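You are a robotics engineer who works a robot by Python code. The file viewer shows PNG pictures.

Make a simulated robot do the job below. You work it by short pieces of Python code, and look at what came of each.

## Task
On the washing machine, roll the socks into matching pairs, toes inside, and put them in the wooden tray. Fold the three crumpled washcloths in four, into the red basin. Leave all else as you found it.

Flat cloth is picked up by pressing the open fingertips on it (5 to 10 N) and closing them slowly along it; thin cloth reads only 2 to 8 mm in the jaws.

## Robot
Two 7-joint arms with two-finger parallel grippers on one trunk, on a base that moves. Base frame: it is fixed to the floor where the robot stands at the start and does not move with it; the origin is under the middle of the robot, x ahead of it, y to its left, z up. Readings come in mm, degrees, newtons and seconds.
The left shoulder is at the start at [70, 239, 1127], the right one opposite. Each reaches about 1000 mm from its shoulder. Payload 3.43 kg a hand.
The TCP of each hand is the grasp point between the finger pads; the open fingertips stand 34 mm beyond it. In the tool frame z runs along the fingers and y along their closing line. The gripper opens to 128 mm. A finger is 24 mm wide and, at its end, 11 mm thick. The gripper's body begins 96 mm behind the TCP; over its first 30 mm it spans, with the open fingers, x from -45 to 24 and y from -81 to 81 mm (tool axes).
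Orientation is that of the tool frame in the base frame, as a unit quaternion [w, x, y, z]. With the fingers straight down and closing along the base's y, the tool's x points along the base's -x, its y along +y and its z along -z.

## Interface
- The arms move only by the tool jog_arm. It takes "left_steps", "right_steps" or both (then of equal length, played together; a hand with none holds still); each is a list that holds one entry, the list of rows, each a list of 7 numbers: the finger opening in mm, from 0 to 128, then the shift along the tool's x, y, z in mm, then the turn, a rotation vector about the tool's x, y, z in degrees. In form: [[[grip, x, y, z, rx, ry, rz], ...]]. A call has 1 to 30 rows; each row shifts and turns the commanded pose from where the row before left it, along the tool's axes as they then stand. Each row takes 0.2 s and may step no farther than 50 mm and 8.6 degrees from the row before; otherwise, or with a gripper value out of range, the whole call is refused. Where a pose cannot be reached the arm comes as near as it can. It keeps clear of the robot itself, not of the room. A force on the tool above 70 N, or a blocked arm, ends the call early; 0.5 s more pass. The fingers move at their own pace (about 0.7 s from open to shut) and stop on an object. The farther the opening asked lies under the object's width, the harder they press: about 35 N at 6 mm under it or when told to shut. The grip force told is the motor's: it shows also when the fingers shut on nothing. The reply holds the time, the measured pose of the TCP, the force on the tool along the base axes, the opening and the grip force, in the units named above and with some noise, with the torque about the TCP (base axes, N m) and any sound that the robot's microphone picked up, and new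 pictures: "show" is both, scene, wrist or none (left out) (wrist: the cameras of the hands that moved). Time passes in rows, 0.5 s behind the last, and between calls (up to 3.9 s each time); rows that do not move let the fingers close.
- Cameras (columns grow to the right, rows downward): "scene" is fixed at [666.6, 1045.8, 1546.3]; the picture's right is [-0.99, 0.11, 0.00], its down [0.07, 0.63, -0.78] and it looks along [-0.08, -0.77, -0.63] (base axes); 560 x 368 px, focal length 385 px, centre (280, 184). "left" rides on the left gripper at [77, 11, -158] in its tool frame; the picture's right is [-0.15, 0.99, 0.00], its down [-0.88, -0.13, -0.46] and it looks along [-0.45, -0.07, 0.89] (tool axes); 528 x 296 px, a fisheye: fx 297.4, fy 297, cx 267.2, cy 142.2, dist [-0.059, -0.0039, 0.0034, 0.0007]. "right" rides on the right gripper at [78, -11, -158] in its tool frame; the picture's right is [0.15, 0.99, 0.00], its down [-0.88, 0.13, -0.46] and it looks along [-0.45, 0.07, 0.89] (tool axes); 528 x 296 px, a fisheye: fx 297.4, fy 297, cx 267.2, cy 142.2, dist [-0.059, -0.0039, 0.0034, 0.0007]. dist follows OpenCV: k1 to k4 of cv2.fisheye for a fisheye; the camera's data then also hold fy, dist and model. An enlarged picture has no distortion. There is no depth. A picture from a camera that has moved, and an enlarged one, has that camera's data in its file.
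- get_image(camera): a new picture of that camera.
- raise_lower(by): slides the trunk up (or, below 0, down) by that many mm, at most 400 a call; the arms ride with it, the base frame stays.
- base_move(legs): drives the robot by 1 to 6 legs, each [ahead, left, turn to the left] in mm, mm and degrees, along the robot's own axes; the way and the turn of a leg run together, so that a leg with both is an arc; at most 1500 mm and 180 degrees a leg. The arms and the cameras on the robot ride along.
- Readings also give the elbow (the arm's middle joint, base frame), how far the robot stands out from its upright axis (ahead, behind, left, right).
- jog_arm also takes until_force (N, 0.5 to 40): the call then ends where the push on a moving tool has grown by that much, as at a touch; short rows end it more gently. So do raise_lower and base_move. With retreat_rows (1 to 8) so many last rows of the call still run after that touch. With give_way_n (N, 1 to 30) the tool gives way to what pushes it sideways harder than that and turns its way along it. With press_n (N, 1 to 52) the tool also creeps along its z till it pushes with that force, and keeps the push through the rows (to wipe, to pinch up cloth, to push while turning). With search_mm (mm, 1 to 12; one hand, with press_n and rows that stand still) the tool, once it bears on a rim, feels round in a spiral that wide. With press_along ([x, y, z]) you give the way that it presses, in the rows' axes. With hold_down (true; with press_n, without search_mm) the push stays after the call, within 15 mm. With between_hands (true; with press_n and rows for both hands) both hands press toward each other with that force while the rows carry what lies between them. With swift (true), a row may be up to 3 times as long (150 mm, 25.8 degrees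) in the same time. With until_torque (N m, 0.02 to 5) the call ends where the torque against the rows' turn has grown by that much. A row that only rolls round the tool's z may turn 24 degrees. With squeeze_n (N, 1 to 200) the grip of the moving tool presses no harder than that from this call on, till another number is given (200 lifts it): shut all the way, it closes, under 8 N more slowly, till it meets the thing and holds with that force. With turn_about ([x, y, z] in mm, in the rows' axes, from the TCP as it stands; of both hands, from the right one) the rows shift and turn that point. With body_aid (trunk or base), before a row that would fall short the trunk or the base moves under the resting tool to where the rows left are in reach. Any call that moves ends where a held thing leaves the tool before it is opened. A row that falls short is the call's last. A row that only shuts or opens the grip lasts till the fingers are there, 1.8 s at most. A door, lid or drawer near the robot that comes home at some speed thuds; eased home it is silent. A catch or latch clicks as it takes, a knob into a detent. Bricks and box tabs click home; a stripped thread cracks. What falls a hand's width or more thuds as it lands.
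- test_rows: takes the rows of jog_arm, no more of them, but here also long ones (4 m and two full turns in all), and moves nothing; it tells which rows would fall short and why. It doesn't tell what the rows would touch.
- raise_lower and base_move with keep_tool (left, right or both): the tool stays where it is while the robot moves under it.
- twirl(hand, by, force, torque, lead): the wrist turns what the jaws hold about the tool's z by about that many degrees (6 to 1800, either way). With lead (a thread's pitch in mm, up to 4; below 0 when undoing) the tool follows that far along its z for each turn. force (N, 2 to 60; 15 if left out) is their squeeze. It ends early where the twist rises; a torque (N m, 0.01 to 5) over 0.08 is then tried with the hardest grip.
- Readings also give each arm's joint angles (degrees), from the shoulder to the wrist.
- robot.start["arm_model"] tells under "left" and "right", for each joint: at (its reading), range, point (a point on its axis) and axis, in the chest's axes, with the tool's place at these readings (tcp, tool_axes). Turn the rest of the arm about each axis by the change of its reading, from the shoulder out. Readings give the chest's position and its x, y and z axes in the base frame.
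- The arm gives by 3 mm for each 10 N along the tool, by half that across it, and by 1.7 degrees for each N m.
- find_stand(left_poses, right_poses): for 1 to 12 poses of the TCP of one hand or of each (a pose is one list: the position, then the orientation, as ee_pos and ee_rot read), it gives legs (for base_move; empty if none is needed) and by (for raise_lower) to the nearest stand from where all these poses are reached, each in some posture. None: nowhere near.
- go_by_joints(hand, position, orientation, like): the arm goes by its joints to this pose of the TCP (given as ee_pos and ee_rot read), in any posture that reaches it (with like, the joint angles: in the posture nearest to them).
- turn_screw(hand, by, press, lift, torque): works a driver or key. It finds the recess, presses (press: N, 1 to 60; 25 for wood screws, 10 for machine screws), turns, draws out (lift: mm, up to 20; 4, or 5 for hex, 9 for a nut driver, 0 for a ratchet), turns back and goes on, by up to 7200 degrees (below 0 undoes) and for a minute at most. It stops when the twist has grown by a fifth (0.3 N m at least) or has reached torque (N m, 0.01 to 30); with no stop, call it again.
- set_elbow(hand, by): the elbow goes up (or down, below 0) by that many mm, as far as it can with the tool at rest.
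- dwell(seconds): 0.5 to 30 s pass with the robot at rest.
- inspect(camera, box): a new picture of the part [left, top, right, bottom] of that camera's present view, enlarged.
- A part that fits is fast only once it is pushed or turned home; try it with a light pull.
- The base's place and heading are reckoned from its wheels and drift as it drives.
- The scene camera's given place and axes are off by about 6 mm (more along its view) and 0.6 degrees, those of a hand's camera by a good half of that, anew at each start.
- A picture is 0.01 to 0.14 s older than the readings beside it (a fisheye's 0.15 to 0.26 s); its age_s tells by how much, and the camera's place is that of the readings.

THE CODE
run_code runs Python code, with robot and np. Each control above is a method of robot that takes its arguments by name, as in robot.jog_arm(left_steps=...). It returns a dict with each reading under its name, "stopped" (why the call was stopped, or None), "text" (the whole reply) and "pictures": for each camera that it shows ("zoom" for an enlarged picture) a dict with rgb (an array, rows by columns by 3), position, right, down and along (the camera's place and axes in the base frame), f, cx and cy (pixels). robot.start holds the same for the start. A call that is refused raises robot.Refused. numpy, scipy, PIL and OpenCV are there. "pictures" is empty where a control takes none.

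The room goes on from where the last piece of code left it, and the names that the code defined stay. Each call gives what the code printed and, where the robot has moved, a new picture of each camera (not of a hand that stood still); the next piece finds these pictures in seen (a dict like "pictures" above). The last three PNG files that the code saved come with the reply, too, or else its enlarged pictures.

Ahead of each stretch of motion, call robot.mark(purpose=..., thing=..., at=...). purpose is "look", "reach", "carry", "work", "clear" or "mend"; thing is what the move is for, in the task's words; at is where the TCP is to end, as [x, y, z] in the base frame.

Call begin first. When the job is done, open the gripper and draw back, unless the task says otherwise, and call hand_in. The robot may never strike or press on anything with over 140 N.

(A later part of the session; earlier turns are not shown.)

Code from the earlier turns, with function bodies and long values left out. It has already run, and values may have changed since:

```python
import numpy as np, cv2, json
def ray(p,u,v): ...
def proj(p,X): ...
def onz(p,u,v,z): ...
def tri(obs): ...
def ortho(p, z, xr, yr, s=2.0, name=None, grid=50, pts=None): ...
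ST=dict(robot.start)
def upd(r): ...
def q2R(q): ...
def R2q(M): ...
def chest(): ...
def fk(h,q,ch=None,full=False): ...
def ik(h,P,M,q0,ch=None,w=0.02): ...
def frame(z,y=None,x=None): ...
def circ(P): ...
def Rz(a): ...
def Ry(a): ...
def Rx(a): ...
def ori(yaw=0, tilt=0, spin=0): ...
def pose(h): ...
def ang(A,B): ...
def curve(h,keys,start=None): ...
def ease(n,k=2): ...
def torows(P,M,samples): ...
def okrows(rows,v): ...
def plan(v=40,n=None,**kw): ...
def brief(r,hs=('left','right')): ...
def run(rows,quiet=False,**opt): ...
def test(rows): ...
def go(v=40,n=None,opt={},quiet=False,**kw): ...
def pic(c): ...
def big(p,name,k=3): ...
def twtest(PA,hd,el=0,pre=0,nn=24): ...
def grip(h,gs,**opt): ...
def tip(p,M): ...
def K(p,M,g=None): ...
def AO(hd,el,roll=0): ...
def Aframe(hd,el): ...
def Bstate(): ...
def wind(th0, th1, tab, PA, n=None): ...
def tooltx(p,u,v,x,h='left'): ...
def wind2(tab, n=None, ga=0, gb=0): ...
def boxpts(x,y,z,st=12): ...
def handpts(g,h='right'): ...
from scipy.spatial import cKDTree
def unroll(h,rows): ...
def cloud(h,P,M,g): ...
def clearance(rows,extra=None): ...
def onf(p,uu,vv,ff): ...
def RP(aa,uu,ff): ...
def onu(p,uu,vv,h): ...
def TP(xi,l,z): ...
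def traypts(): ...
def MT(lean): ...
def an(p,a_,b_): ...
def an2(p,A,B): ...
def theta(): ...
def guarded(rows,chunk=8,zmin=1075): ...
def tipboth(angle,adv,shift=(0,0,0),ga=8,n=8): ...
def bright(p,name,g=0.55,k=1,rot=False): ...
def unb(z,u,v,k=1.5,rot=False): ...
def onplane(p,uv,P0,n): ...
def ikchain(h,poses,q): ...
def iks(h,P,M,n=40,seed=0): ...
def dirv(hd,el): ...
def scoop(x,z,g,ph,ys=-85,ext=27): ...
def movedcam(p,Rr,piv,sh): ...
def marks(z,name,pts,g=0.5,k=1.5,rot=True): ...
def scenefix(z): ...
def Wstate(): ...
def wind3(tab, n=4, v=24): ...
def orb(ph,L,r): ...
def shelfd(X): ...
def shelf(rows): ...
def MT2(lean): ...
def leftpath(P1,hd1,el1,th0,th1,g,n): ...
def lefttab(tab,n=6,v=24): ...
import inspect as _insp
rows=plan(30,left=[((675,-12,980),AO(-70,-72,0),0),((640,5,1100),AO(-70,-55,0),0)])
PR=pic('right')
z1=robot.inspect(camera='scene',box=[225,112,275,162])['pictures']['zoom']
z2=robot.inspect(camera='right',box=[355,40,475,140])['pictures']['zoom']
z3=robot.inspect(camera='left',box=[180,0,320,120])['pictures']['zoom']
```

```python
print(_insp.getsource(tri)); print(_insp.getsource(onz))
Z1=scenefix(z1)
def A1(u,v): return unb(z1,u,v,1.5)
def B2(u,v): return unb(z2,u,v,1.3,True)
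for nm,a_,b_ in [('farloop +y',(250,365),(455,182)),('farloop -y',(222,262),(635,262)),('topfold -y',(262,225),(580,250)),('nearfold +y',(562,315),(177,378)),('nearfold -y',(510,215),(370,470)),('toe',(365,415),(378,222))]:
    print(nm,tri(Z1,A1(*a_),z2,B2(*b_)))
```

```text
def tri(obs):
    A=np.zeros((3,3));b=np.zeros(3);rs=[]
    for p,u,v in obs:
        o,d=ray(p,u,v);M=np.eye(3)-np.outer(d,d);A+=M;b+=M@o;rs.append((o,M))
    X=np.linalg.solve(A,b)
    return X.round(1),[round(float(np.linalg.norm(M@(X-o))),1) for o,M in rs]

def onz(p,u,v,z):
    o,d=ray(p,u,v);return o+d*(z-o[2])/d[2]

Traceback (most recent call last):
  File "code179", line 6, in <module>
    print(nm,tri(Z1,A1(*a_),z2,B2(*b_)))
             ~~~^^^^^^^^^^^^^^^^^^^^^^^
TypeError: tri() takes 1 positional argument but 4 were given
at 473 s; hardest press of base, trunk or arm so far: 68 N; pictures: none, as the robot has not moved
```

```python
for nm,a_,b_ in [('farloop +y',(250,365),(455,182)),('farloop -y',(222,262),(635,262)),('topfold -y',(262,225),(580,250)),('nearfold +y',(562,315),(177,378)),('nearfold -y',(510,215),(370,470)),('toe',(365,415),(378,222))]:
    print(nm,tri([(Z1,*A1(*a_)),(z2,*B2(*b_))]))
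ortho(PR,865,(540,760),(-130,90),s=3.5,name='o.png',grid=20)
```

```text
farloop +y (array([679.3,  -2. , 866. ]), [3.0, 3.0])
farloop -y (array([687. , -71. , 858.8]), [2.9, 2.9])
topfold -y (array([674.1, -64.7, 874.9]), [3.1, 3.1])
nearfold +y (array([588.2,  -3. , 875.4]), [3.0, 3.0])
nearfold -y (array([597.6, -66.8, 871.1]), [1.2, 1.2])
toe (array([652.6,  13. , 857.9]), [8.6, 8.6])
at 473 s; hardest press of base, trunk or arm so far: 68 N; pictures: o.png
```

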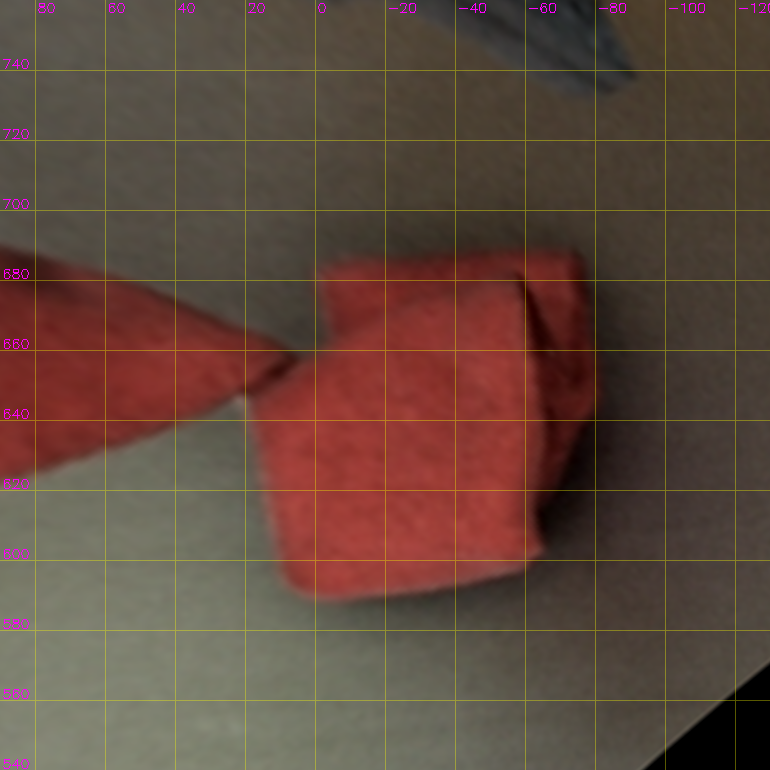

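```python
print('heel',tri([(Z1,*A1(520,135)),(PR,955/2,243/2)]))
print('instep',tri([(Z1,*A1(355,62)),(PR,930/2,352/2)]))
z4=robot.inspect(camera='right',box=[400,90,528,296])['pictures']['zoom'];bright(z4,'b.png',0.6,1.6,True)
z5=robot.inspect(camera='scene',box=[215,60,285,160])['pictures']['zoom'];bright(z5,'a.png',0.45,2)
print(z4['rgb'].shape,z5['rgb'].shape)
```

```text
heel (array([597.5,   6.2, 941.4]), [1.7, 1.7])
instep (array([643.7,  22.2, 977. ]), [3.5, 3.5])
(528, 528, 3) (368, 560, 3)
at 473 s; hardest press of base, trunk or arm so far: 68 N; pictures: b.png, a.png
```

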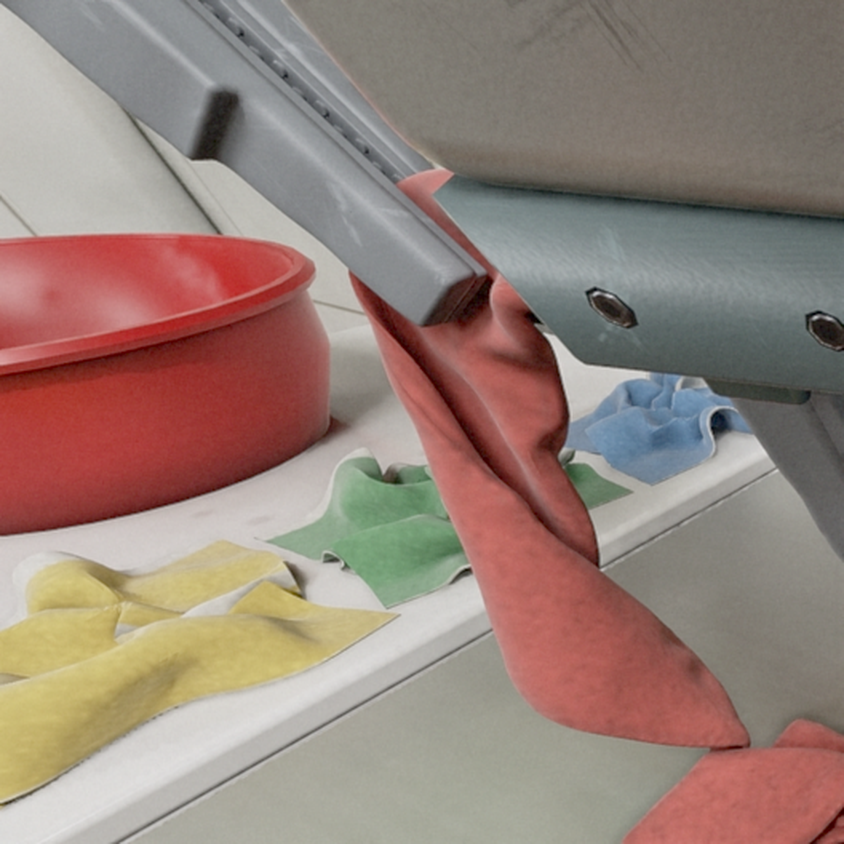

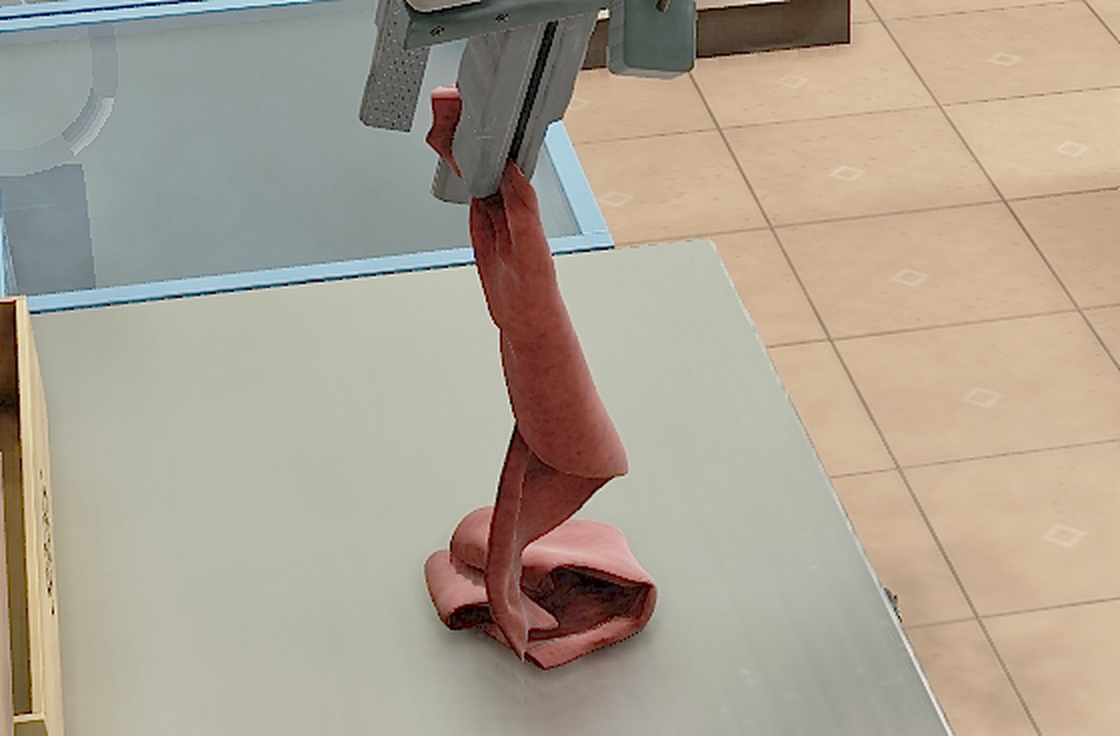

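```python
rows=plan(30,left=[((615,35,1150),AO(-72,-38,0),0),((570,85,1175),AO(-75,-15,0),0)])
print(shelf(rows),clearance(rows));test(rows)
robot.mark(purpose='mend',thing='red socks',at=[570,85,1175])
r=run(rows)
print(ST['left_elbow'])
z5=robot.inspect(camera='scene',box=[240,35,330,175])['pictures']['zoom'];bright(z5,'a.png',0.45,2)
PR=pic('right');bright(PR,'r.png',0.6,2,True)
```

```text
{'left': [128, 132, 142, 153, 167, 177, 182]} [(119, None, 984), (123, None, 984), (137, None, 984), (155, None, 984), (176, None, 984), (192, None, 984), (200, None, 984)]
every row is in reach
t=475.6 stopped=None
 left: pos [570.2, 85.3, 1175.3] F [1.2, -8.7, -1.0] grip 2.6/21.4 q [115.1, 57.0, -104.0, 118.5, -30.9, 20.9, 133.6]
  >> left joints allow a turn about the tool's z of: [340.0, -110.0] | hardest press of base, trunk or arm so far: 68 N | stops so far: 2
[310.0, 581.0, 1230.0]
at 476 s; hardest press of base, trunk or arm so far: 68 N; pictures: scene, left, a.png, r.png
```

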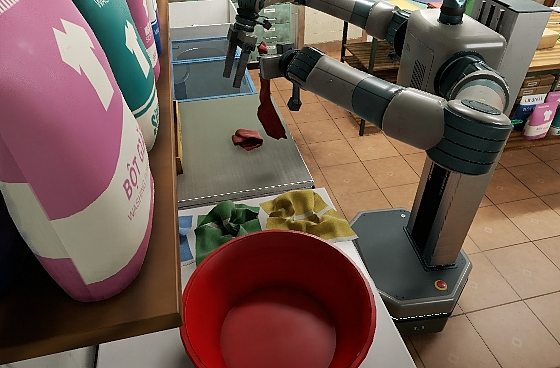

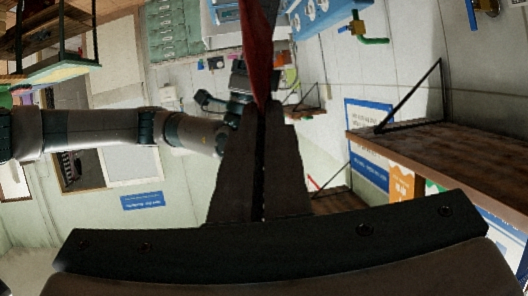

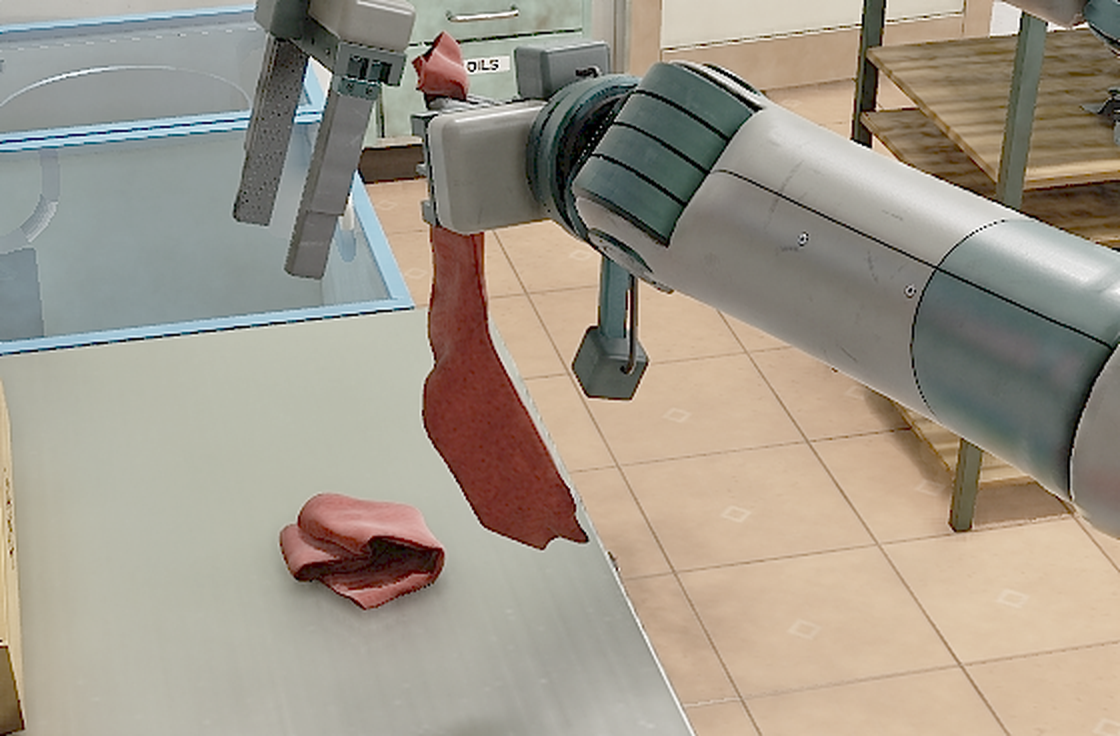

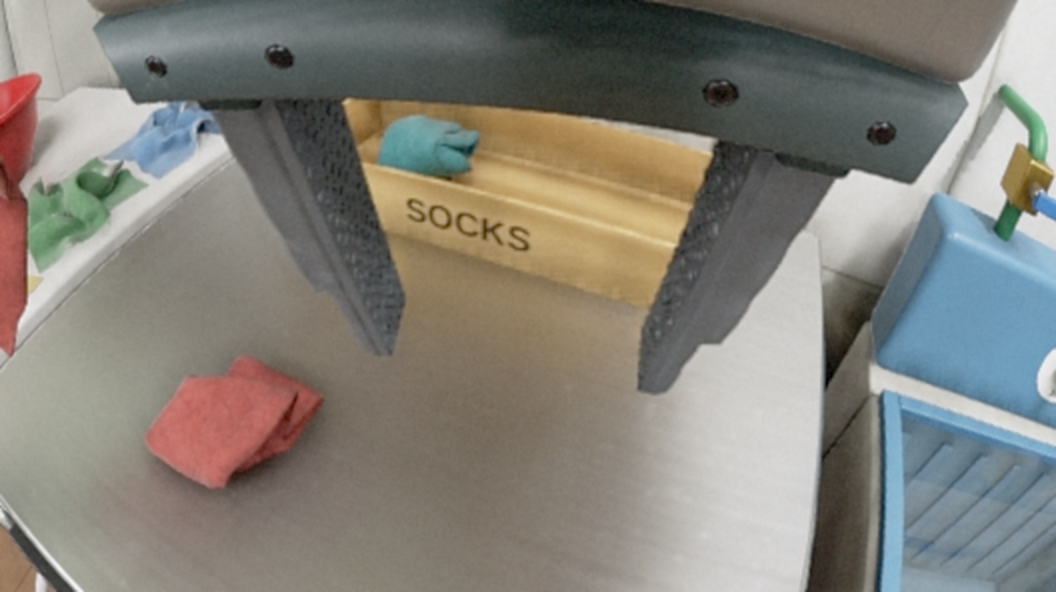

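```python
Z5=scenefix(z5)
z6=robot.inspect(camera='right',box=[470,100,528,240])['pictures']['zoom'];bright(z6,'b.png',0.6,1.5,True)
for nm,uv in [('heel',(424,412)),('toe1',(588,541)),('toe2',(485,527))]:
    for y in (40,80,120):
        print(nm,onplane(Z5,unb(z5,*uv,2),np.array([0,y,0.]),np.array([0,1.,0])).round())
rows=plan(28,left=[((548,92,1105),AO(-75,-22,8),0),((580,90,1030),AO(-78,-30,30),0),((650,88,958),AO(-82,-38,60),0),((722,86,905),AO(-85,-42,88),0)])
print(shelf(rows),clearance(rows));test(rows)
```

```text
heel [596.  40. 997.]
heel [ 598.   80. 1019.]
heel [ 600.  120. 1041.]
toe1 [502.  40. 906.]
toe1 [508.  80. 932.]
toe1 [514. 120. 957.]
toe2 [563.  40. 920.]
toe2 [566.  80. 945.]
toe2 [569. 120. 970.]
{'left': [189, 201, 216, 220, 217, 214, 209, 203, 196, 191, 184, 172, 159, 150, 145, 146, 147]} [(201, None, 984), (205, None, 984), (210, None, 984), (212, None, 984), (213, None, 984), (215, None, 984), (215, None, 984), (213, None, 981), (212, None, 964), (212, None, 949), (212, None, 934), (214, None, 920), (218, None, 907), (224, None, 895), (230, None, 884), (234, None, 876), (236, None, 873)]
every row is in reach
at 476 s; hardest press of base, trunk or arm so far: 68 N; pictures: scene, b.png
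```

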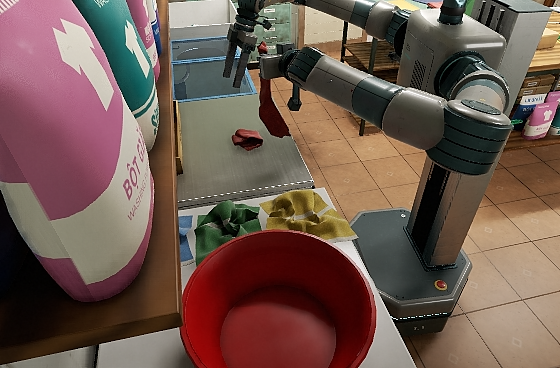

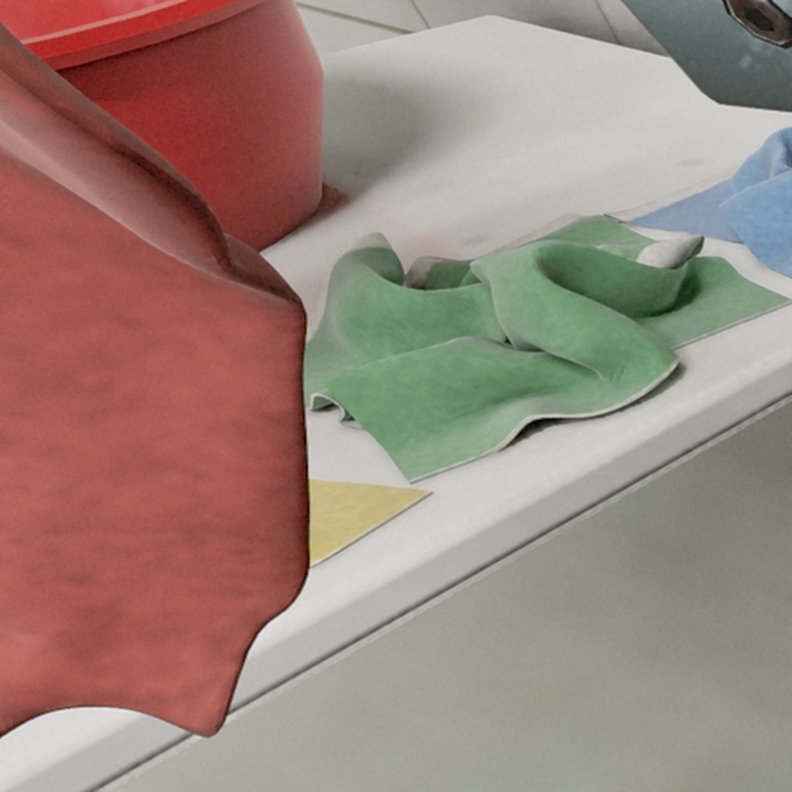

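```python
for h in('left','right'): print(h,[j['range'] for j in robot.start['arm_model'][h]['joints']] if 'joints' in robot.start['arm_model'][h] else list(robot.start['arm_model'][h].keys()))
M1=ori(105,8,180);print(M1.round(2))
rows=plan(36,right=[K((690,-110,960),ori(60,14,-110),50),K((688,-14,912),M1,34)])
print(shelf(rows),clearance(rows));test(rows)
print([ (p.round(),m[:,0].round(2)) for p,m,g in unroll('right',rows['right'])][::3])
```

```text
left ['at', 'range', 'point', 'axis', 'slides', 'tcp', 'tool_axes']
right ['at', 'range', 'point', 'axis', 'slides', 'tcp', 'tool_axes']
[[-0.26  0.97 -0.04]
 [ 0.96  0.26  0.13]
 [ 0.14 -0.   -0.99]]
{'right': [193, 193, 184, 168, 154, 143, 136, 132, 132, 126, 113, 101, 97, 96]} [(201, None, 983), (204, None, 981), (198, None, 978), (192, None, 974), (185, None, 971), (181, None, 967), (175, None, 963), (155, None, 959), (136, None, 954), (117, None, 949), (91, None, 940), (65, None, 926), (52, None, 915), (52, None, 910)]
every row is in reach
[(array([ 667., -214., 1020.]), array([-0.9 , -0.27, -0.33])), (array([ 674., -199., 1017.]), array([-0.97,  0.09, -0.23])), (array([ 681., -162., 1006.]), array([-0.87,  0.48, -0.08])), (array([ 686., -111.,  991.]), array([-0.62,  0.78,  0.09])), (array([689., -30., 952.]), array([-0.3 ,  0.94,  0.14]))]
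at 476 s; hardest press of base, trunk or arm so far: 68 N; pictures: scene
```

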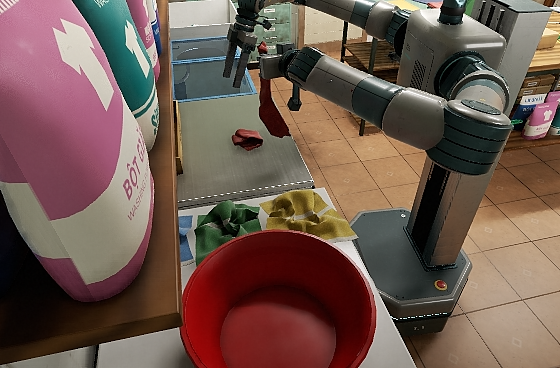

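```python
print(robot.start['arm_model']['right']['range'])
robot.mark(purpose='reach',thing='red socks',at=[688,-12,888])
r=run(rows)
PR=pic('right')
z2=robot.inspect(camera='right',box=[170,0,370,170])['pictures']['zoom']
P,M=pose('right')
marks(z2,'b.png',[('c',np.array([684,0,860.])),('n',np.array([671,-14,858.])),('f',np.array([704,-6,850.]))],0.7,1.5,False)
ortho(PR,862,(560,760),(-110,70),s=4,name='o.png',grid=20)
z1=robot.inspect(camera='scene',box=[210,105,275,165])['pictures']['zoom'];bright(z1,'a.png',0.5,1.5)
```

```text
[[-66.0, 170.0], [-23.0, 147.0], [-147.0, 147.0], [2.0, 144.0], [-164.0, 164.0], [-115.0, 115.0], [-172.0, 172.0]]
t=480.5 stopped=None
 right: pos [688.8, -19.0, 945.7] F [0.1, 0.3, 0.7] grip 33.7/0.1 q [97.7, 15.0, -94.9, 73.6, -76.2, 83.9, -47.3]
  >> right joints allow a turn about the tool's z of: [240.0, -120.0] | hardest press of base, trunk or arm so far: 68 N | stops so far: 2
at 480 s; hardest press of base, trunk or arm so far: 68 N; pictures: scene, right, b.png, o.png, a.png
```

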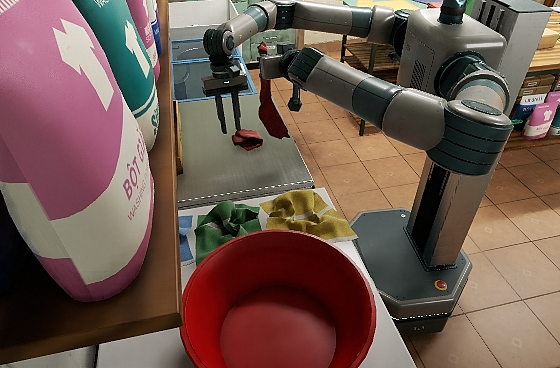

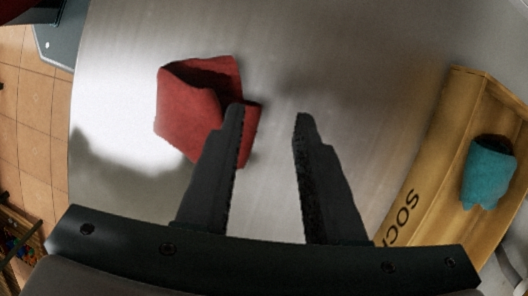

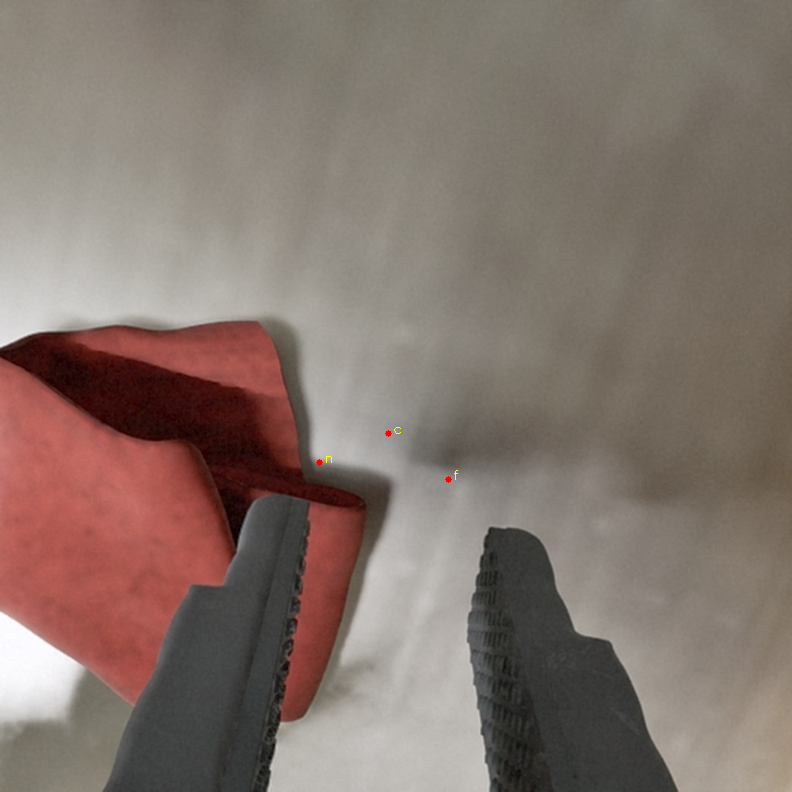

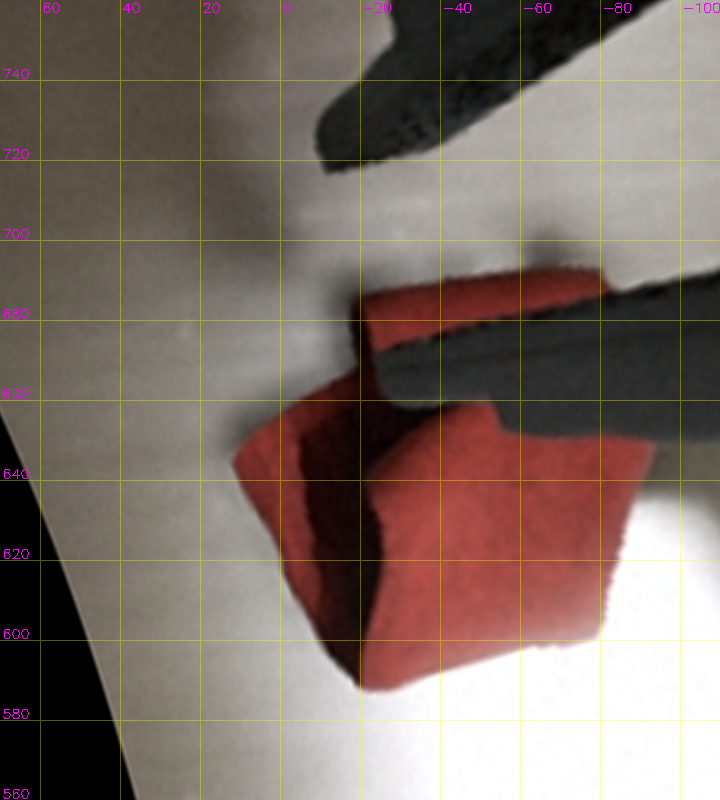

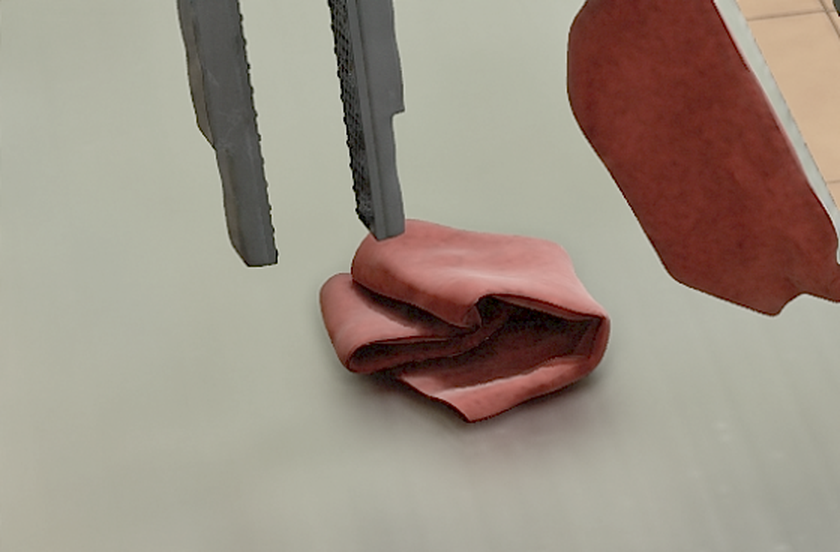

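```python
for nm,uv in [('corner',(260,322)),('endhid',(303,480)),('edge',(130,326)),('edge2',(45,335))]:
    print(nm,onz(z2,*unb(z2,*uv,1.5),852).round())
for nm,uv in [('topedge',(190,442)),('topedge2',(120,432)),('topedge3',(60,385))]:
    print(nm,onz(z2,*unb(z2,*uv,1.5),875).round())
M1=ori(113,8,180)
rows=plan(25,right=[K((652,2,895),M1,40),K((640,2,862),M1,40)])
print(shelf(rows),clearance(rows))
Pa_,Ma_=pose('left');a_=cloud('left',Pa_,Ma_,3);P_,M_,g_=unroll('right',rows['right'])[-1];b_=cloud('right',P_,M_,g_)
d_,i_=cKDTree(a_).query(b_);j_=d_.argmin();print(d_.min(),b_[j_],M_.T@(b_[j_]-P_),a_[i_[j_]])
```

```text
corner [644.  12. 852.]
endhid [669. -21. 852.]
edge [615.  -2. 852.]
edge2 [597. -12. 852.]
topedge [641. -18. 875.]
topedge2 [625. -23. 875.]
topedge3 [609. -18. 875.]
{'right': [105, 122, 142, 154]} [(38, None, 907), (32, None, 895), (51, None, 875), (61, None, 860)]
60.94346390791266 [ 6.13832376e+02 -3.35558100e-01  1.16381097e+03] [  50.    -25.   -263.75] [ 592.07923786   54.81106571 1177.94450178]
at 480 s; hardest press of base, trunk or arm so far: 68 N; pictures: none, as the robot has not moved
```

```python
M1=ori(113,11,180)
rows=plan(22,right=[K((664,1,890),M1,40),K((642,2,872),M1,40),K((640,2,859),M1,40)])
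print(clearance(rows))
robot.mark(purpose='reach',thing='red socks',at=[641,-4,886])
r=run(rows)
r=run({'right':[[40,0,0,0,0,0,0]]*2},press_n=5,squeeze_n=20)
z2=robot.inspect(camera='right',box=[170,40,370,200])['pictures']['zoom'];bright(z2,'b.png',0.6,1.3)
```

```text
[(49, None, 906), (44, None, 896), (47, None, 880), (58, None, 866), (67, None, 857)]
t=482.0 stopped=None
 right: pos [642.3, -3.6, 892.2] F [0.6, -0.2, 0.8] grip 39.9/0.1 q [93.6, 17.5, -96.0, 83.7, -78.2, 77.9, -48.7]
  >> right joints allow a turn about the tool's z of: [250.0, -120.0] | hardest press of base, trunk or arm so far: 68 N | stops so far: 2
t=482.8 stopped=None
 right: pos [642.3, -3.5, 890.0] F [-0.1, 0.5, 1.5] grip 39.9/0.1 q [93.4, 17.5, -96.1, 83.7, -78.3, 77.8, -48.7]
  >> right joints allow a turn about the tool's z of: [250.0, -120.0] | hardest press of base, trunk or arm so far: 68 N | stops so far: 2
at 483 s; hardest press of base, trunk or arm so far: 68 N; pictures: scene, right, b.png
```

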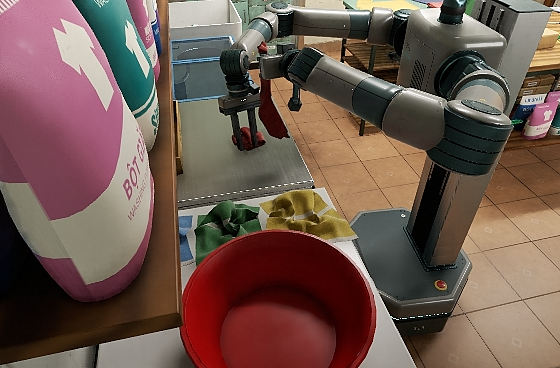

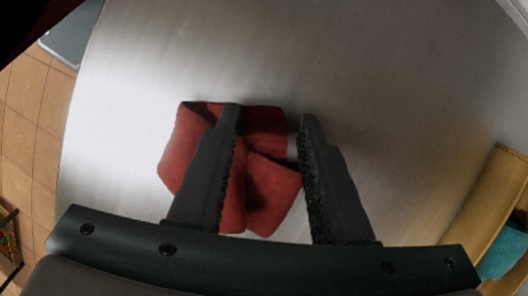

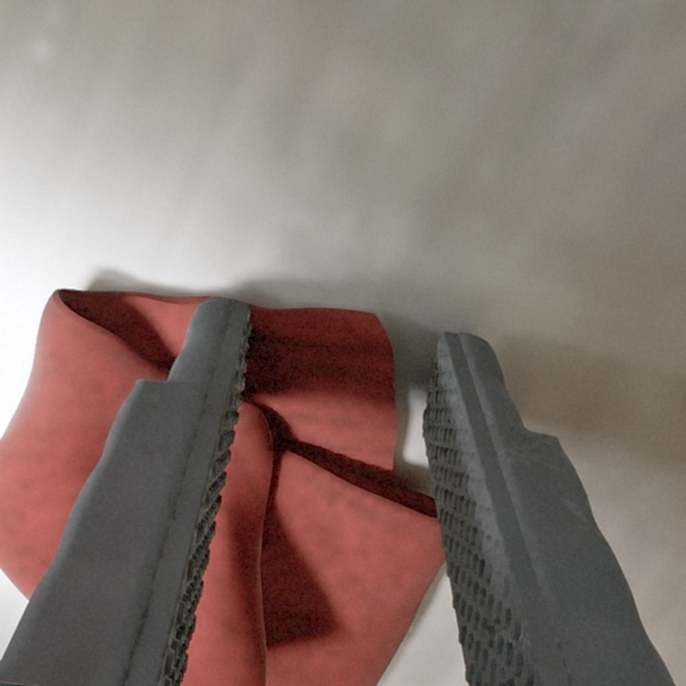

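```python
r=run({'right':[[g,0,0,0,0,0,0] for g in (40,40,40,40,33,26,19,12,0)]},press_n=6,squeeze_n=20)
z2=robot.inspect(camera='right',box=[170,40,370,200])['pictures']['zoom'];bright(z2,'b.png',0.6,1.3)
z1=robot.inspect(camera='scene',box=[220,115,275,165])['pictures']['zoom'];bright(z1,'a.png',0.5,1.5)
```

```text
t=485.6 stopped=None
 right: pos [641.7, -2.9, 888.4] F [-0.1, -0.3, 6.2] grip 3.3/17.7 q [93.1, 17.5, -95.9, 83.4, -78.2, 77.7, -49.0]
  >> right joints allow a turn about the tool's z of: [250.0, -120.0] | hardest press of base, trunk or arm so far: 68 N | stops so far: 2
at 486 s; hardest press of base, trunk or arm so far: 68 N; pictures: scene, right, b.png, a.png
```

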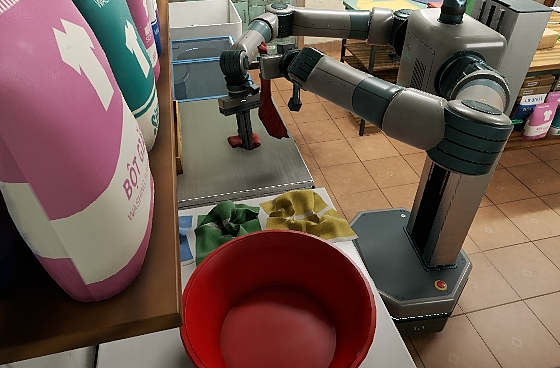

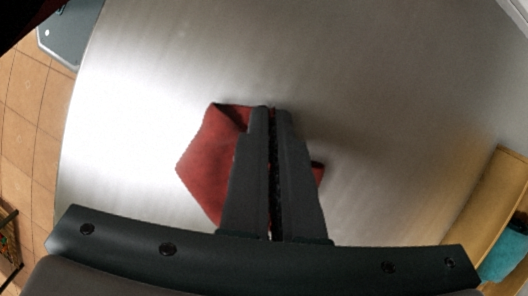

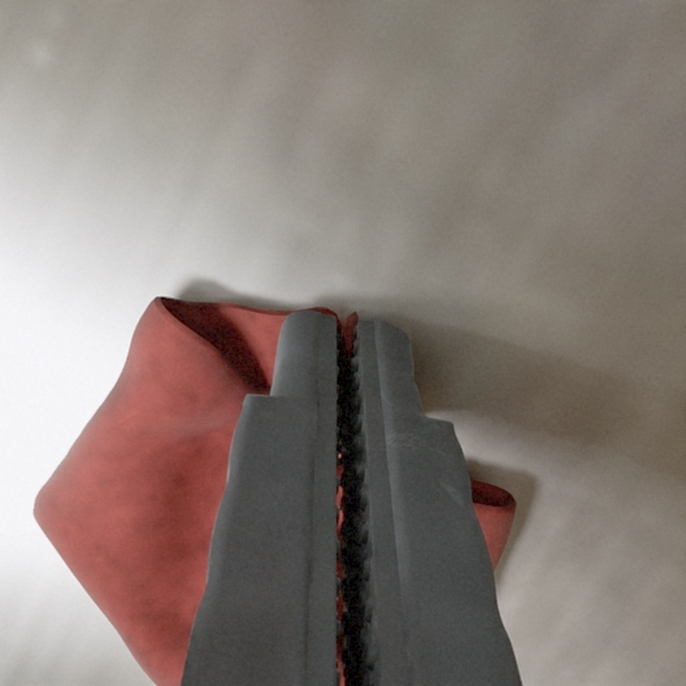

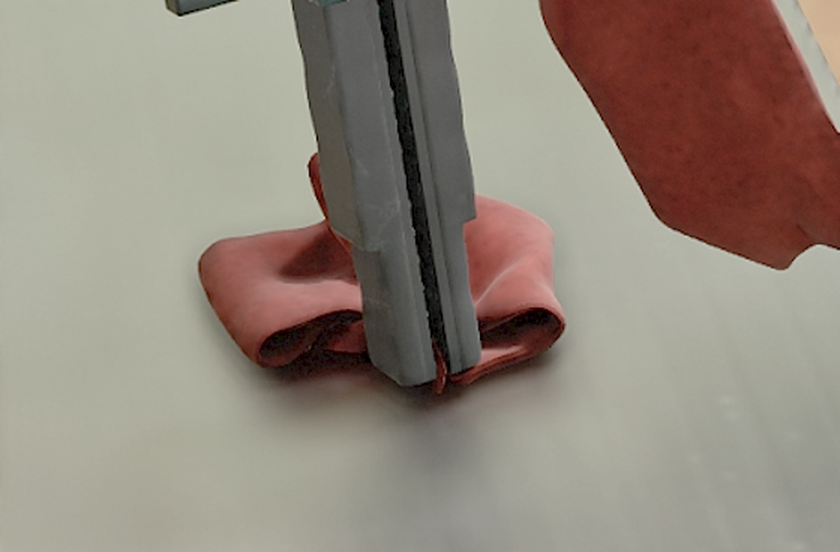

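```python
M2=ori(95,14,180)
rows=plan(32,right=[K((650,-25,915),M1,0),K((630,-95,1040),M2,0),K((585,-125,1185),M2,0)])
print(clearance(rows),shelf(rows))
robot.mark(purpose='mend',thing='red socks',at=[585,-133,1218])
r=run(rows)
z1=robot.inspect(camera='scene',box=[200,20,330,170])['pictures']['zoom'];bright(z1,'a.png',0.5,2)
PL=pic('left');bright(PL,'l.png',0.6,2,True)
```

```text
[(62, None, 864), (49, None, 886), (49, None, 918), (58, None, 950), (69, None, 980), (88, None, 1012), (111, None, 1044), (137, None, 1077), (166, None, 1112), (162, None, 1113), (162, None, 1113), (163, None, 1113)] {'right': [150, 133, 117, 119, 134, 141, 144, 147, 154, 166, 174, 179]}
t=488.8 stopped=None
 right: pos [584.2, -132.4, 1216.2] F [0.8, 1.5, -0.1] grip 3.0/21.8 q [119.1, 32.0, -85.4, 85.8, -57.6, 99.4, -33.6]
  >> right joints allow a turn about the tool's z of: [240.0, -140.0] | hardest press of base, trunk or arm so far: 68 N | stops so far: 2
at 489 s; hardest press of base, trunk or arm so far: 68 N; pictures: scene, right, a.png, l.png
```

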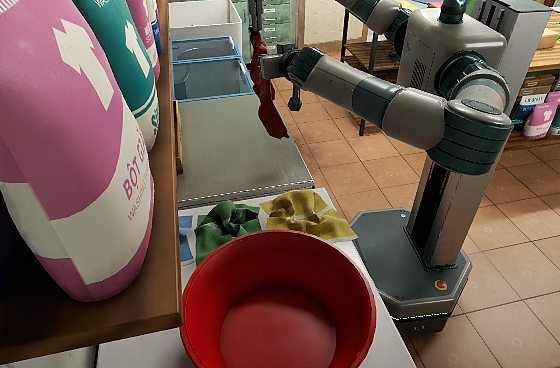

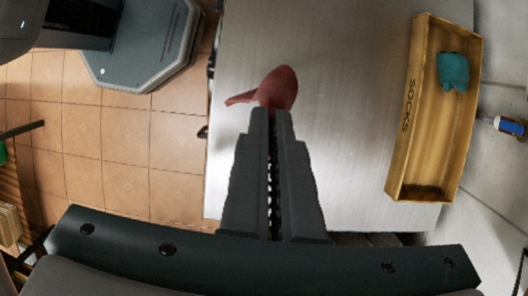

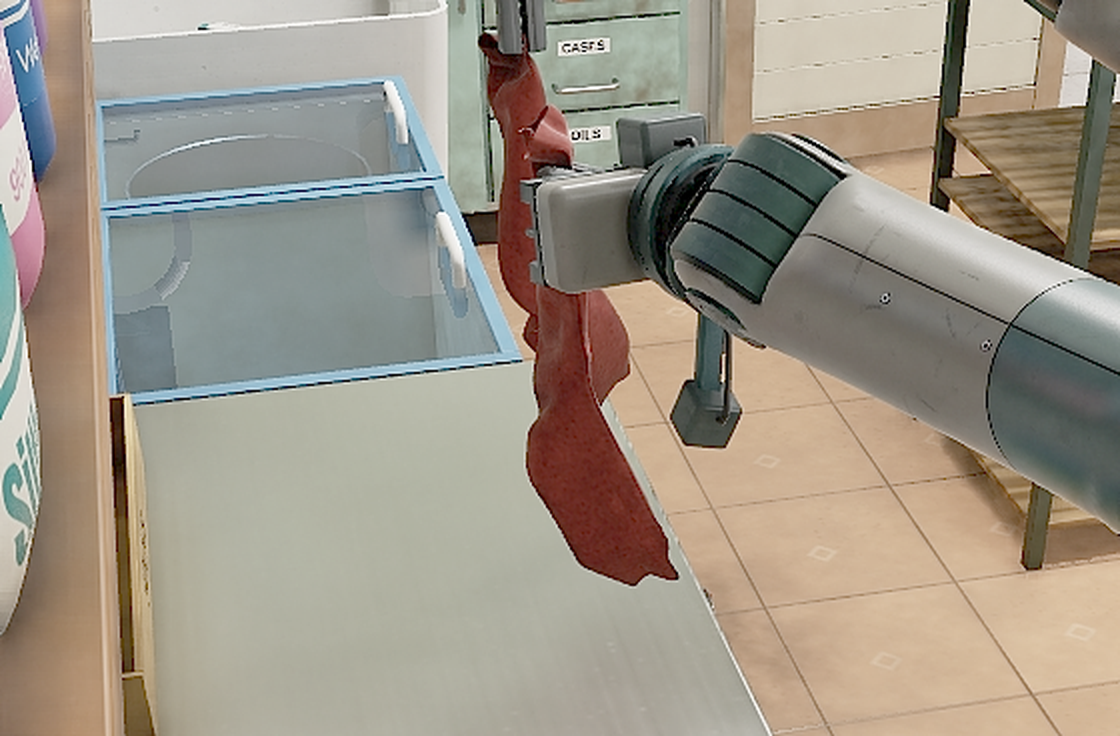

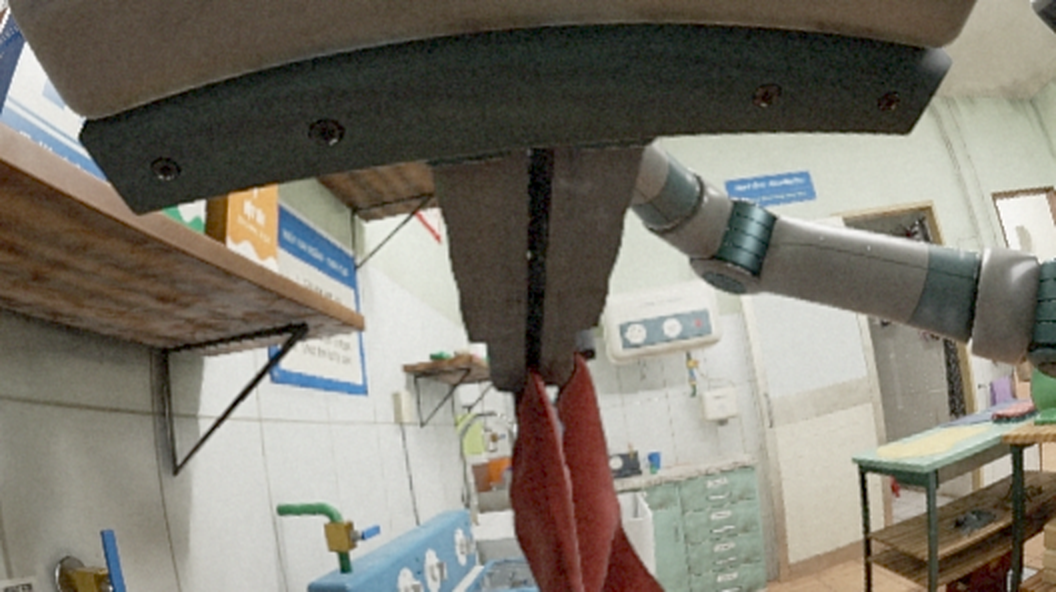

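```python
z2=robot.inspect(camera='right',box=[210,50,320,130])['pictures']['zoom'];bright(z2,'b.png',0.55,1.5)
z1=robot.inspect(camera='scene',box=[235,20,295,125])['pictures']['zoom'];bright(z1,'a.png',0.45,2.2)
z3=robot.inspect(camera='left',box=[190,0,310,130])['pictures']['zoom'];bright(z3,'c.png',0.45,1.3,True)
```

```text
at 494 s; hardest press of base, trunk or arm so far: 68 N; pictures: b.png, a.png, c.png
```

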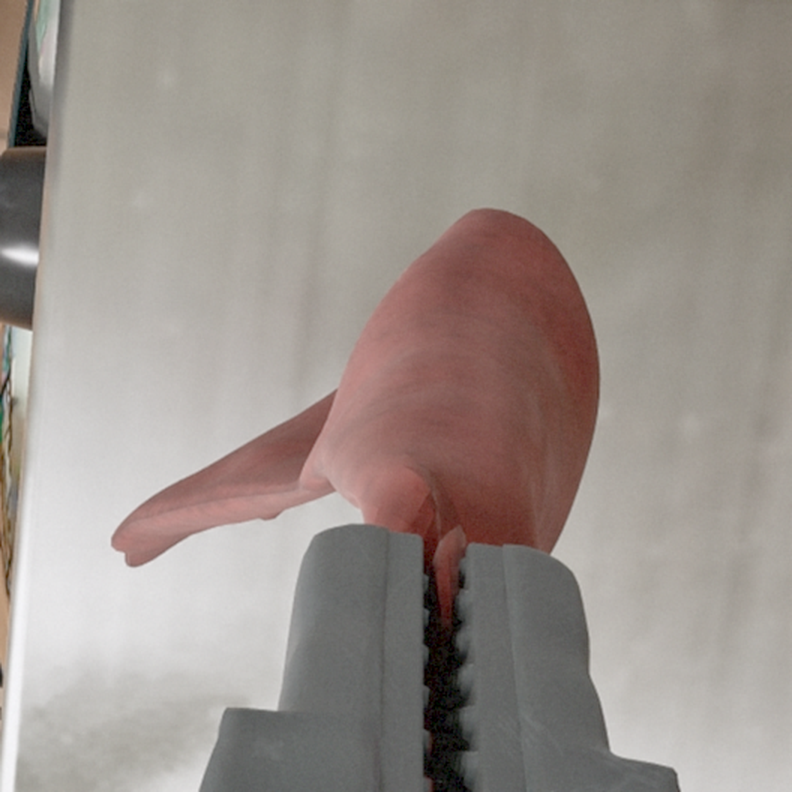

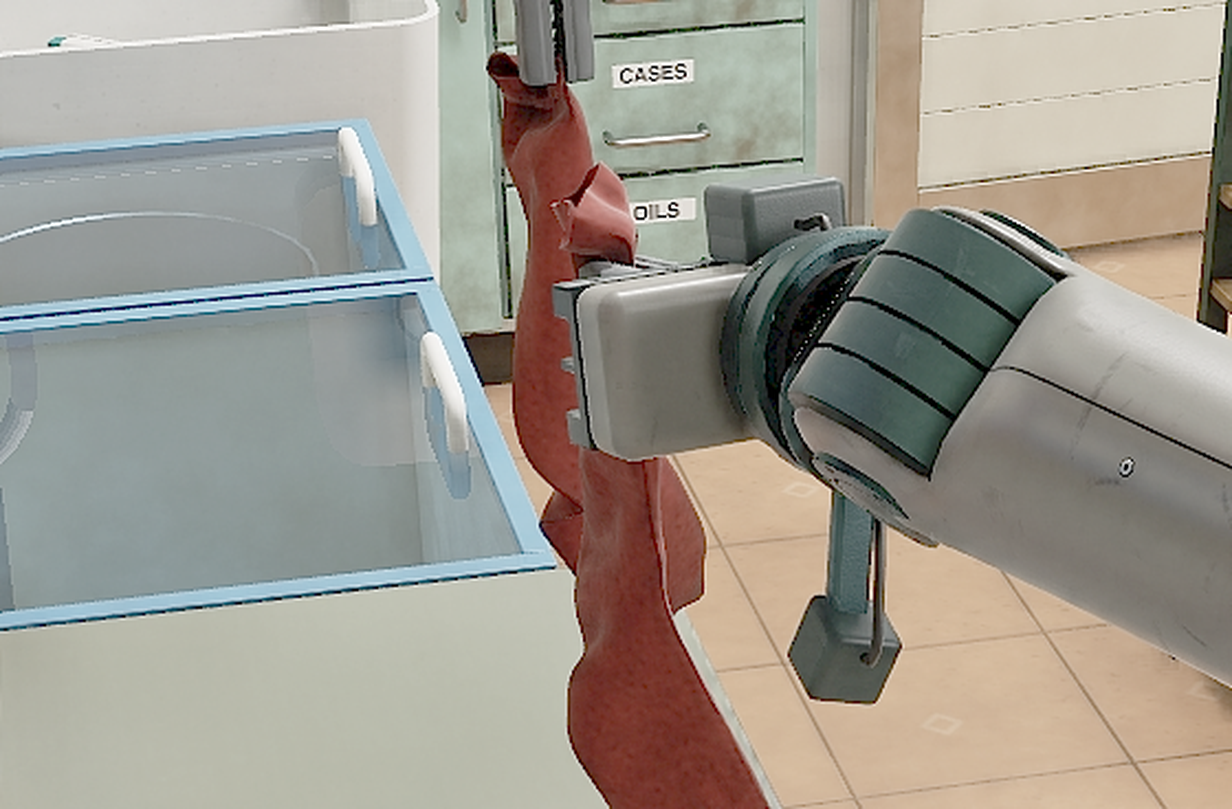

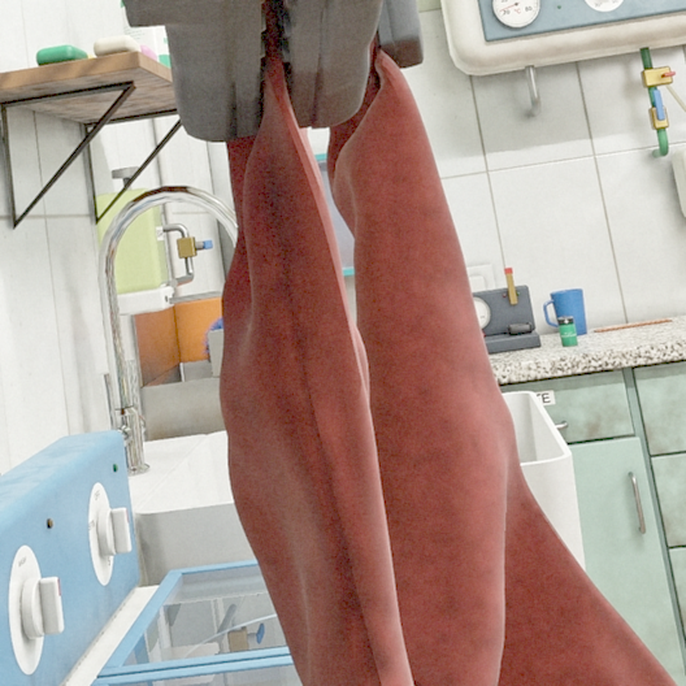

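```python
Z1=scenefix(z1)
print([onplane(Z1,unb(z1,*uv,2.2),np.array([0,-150,0.]),np.array([0,1.,0])).round() for uv in [(680,612),(705,545),(540,525)]])
Ma1=ori(60,10,180);Ma2=ori(40,10,-150);Ma3=ori(20,18,-105);Ma4=ori(15,28,-90)
for m in(Ma1,Ma2,Ma3,Ma4): print(np.degrees(np.arctan2(m[1,1],m[0,1])).round(),end=' ')
rows=plan(26,right=[K((580,-165,1135),Ma1,0),K((612,-165,1055),Ma2,0),K((690,-145,955),Ma3,0),K((772,-122,868),Ma4,0)])
print(clearance(rows),shelf(rows));test(rows)
```

```text
[array([ 537., -150.,  944.]), array([ 525., -150.,  975.]), array([ 597., -150.,  988.])]
-30.0 -20.0 4.0 15.0 [(165, None, 1113), (171, None, 1113), (179, None, 1113), (186, None, 1113), (192, None, 1113), (196, None, 1113), (198, None, 1113), (181, None, 1113), (159, None, 1084), (142, None, 1055), (131, None, 1031), (123, None, 1009), (121, None, 988), (120, None, 968), (122, None, 947), (127, None, 926), (134, None, 904), (143, None, 883), (152, None, 869), (157, None, 862)] {'right': [182, 185, 189, 192, 196, 200, 204, 202, 194, 187, 185, 182, 179, 179, 181, 187, 193, 198, 200, 201]}
every row is in reach
at 496 s; hardest press of base, trunk or arm so far: 68 N; pictures: scene
```

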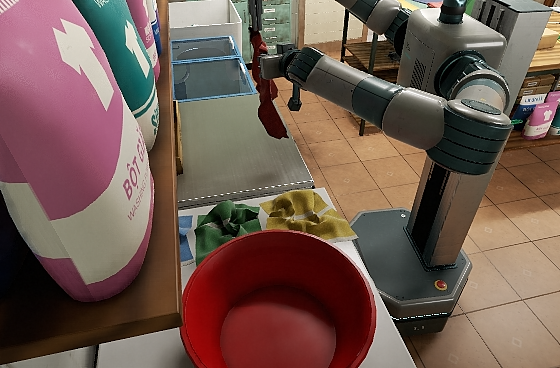

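```python
robot.mark(purpose='mend',thing='red socks',at=[757,-126,898])
r=run(rows)
z1=robot.inspect(camera='scene',box=[180,75,300,160])['pictures']['zoom'];bright(z1,'a.png',0.5,2)
PR=pic('right');bright(PR,'r.png',0.6,2)
```

```text
t=500.6 stopped=None
 right: pos [758.2, -126.1, 898.4] F [-0.5, 1.6, 1.0] grip 2.6/21.4 q [96.2, 30.3, -102.7, 91.9, -107.8, 61.4, -36.7]
  >> right joints allow a turn about the tool's z of: [220.0, -140.0] | hardest press of base, trunk or arm so far: 68 N | stops so far: 2
at 501 s; hardest press of base, trunk or arm so far: 68 N; pictures: scene, right, a.png, r.png
```

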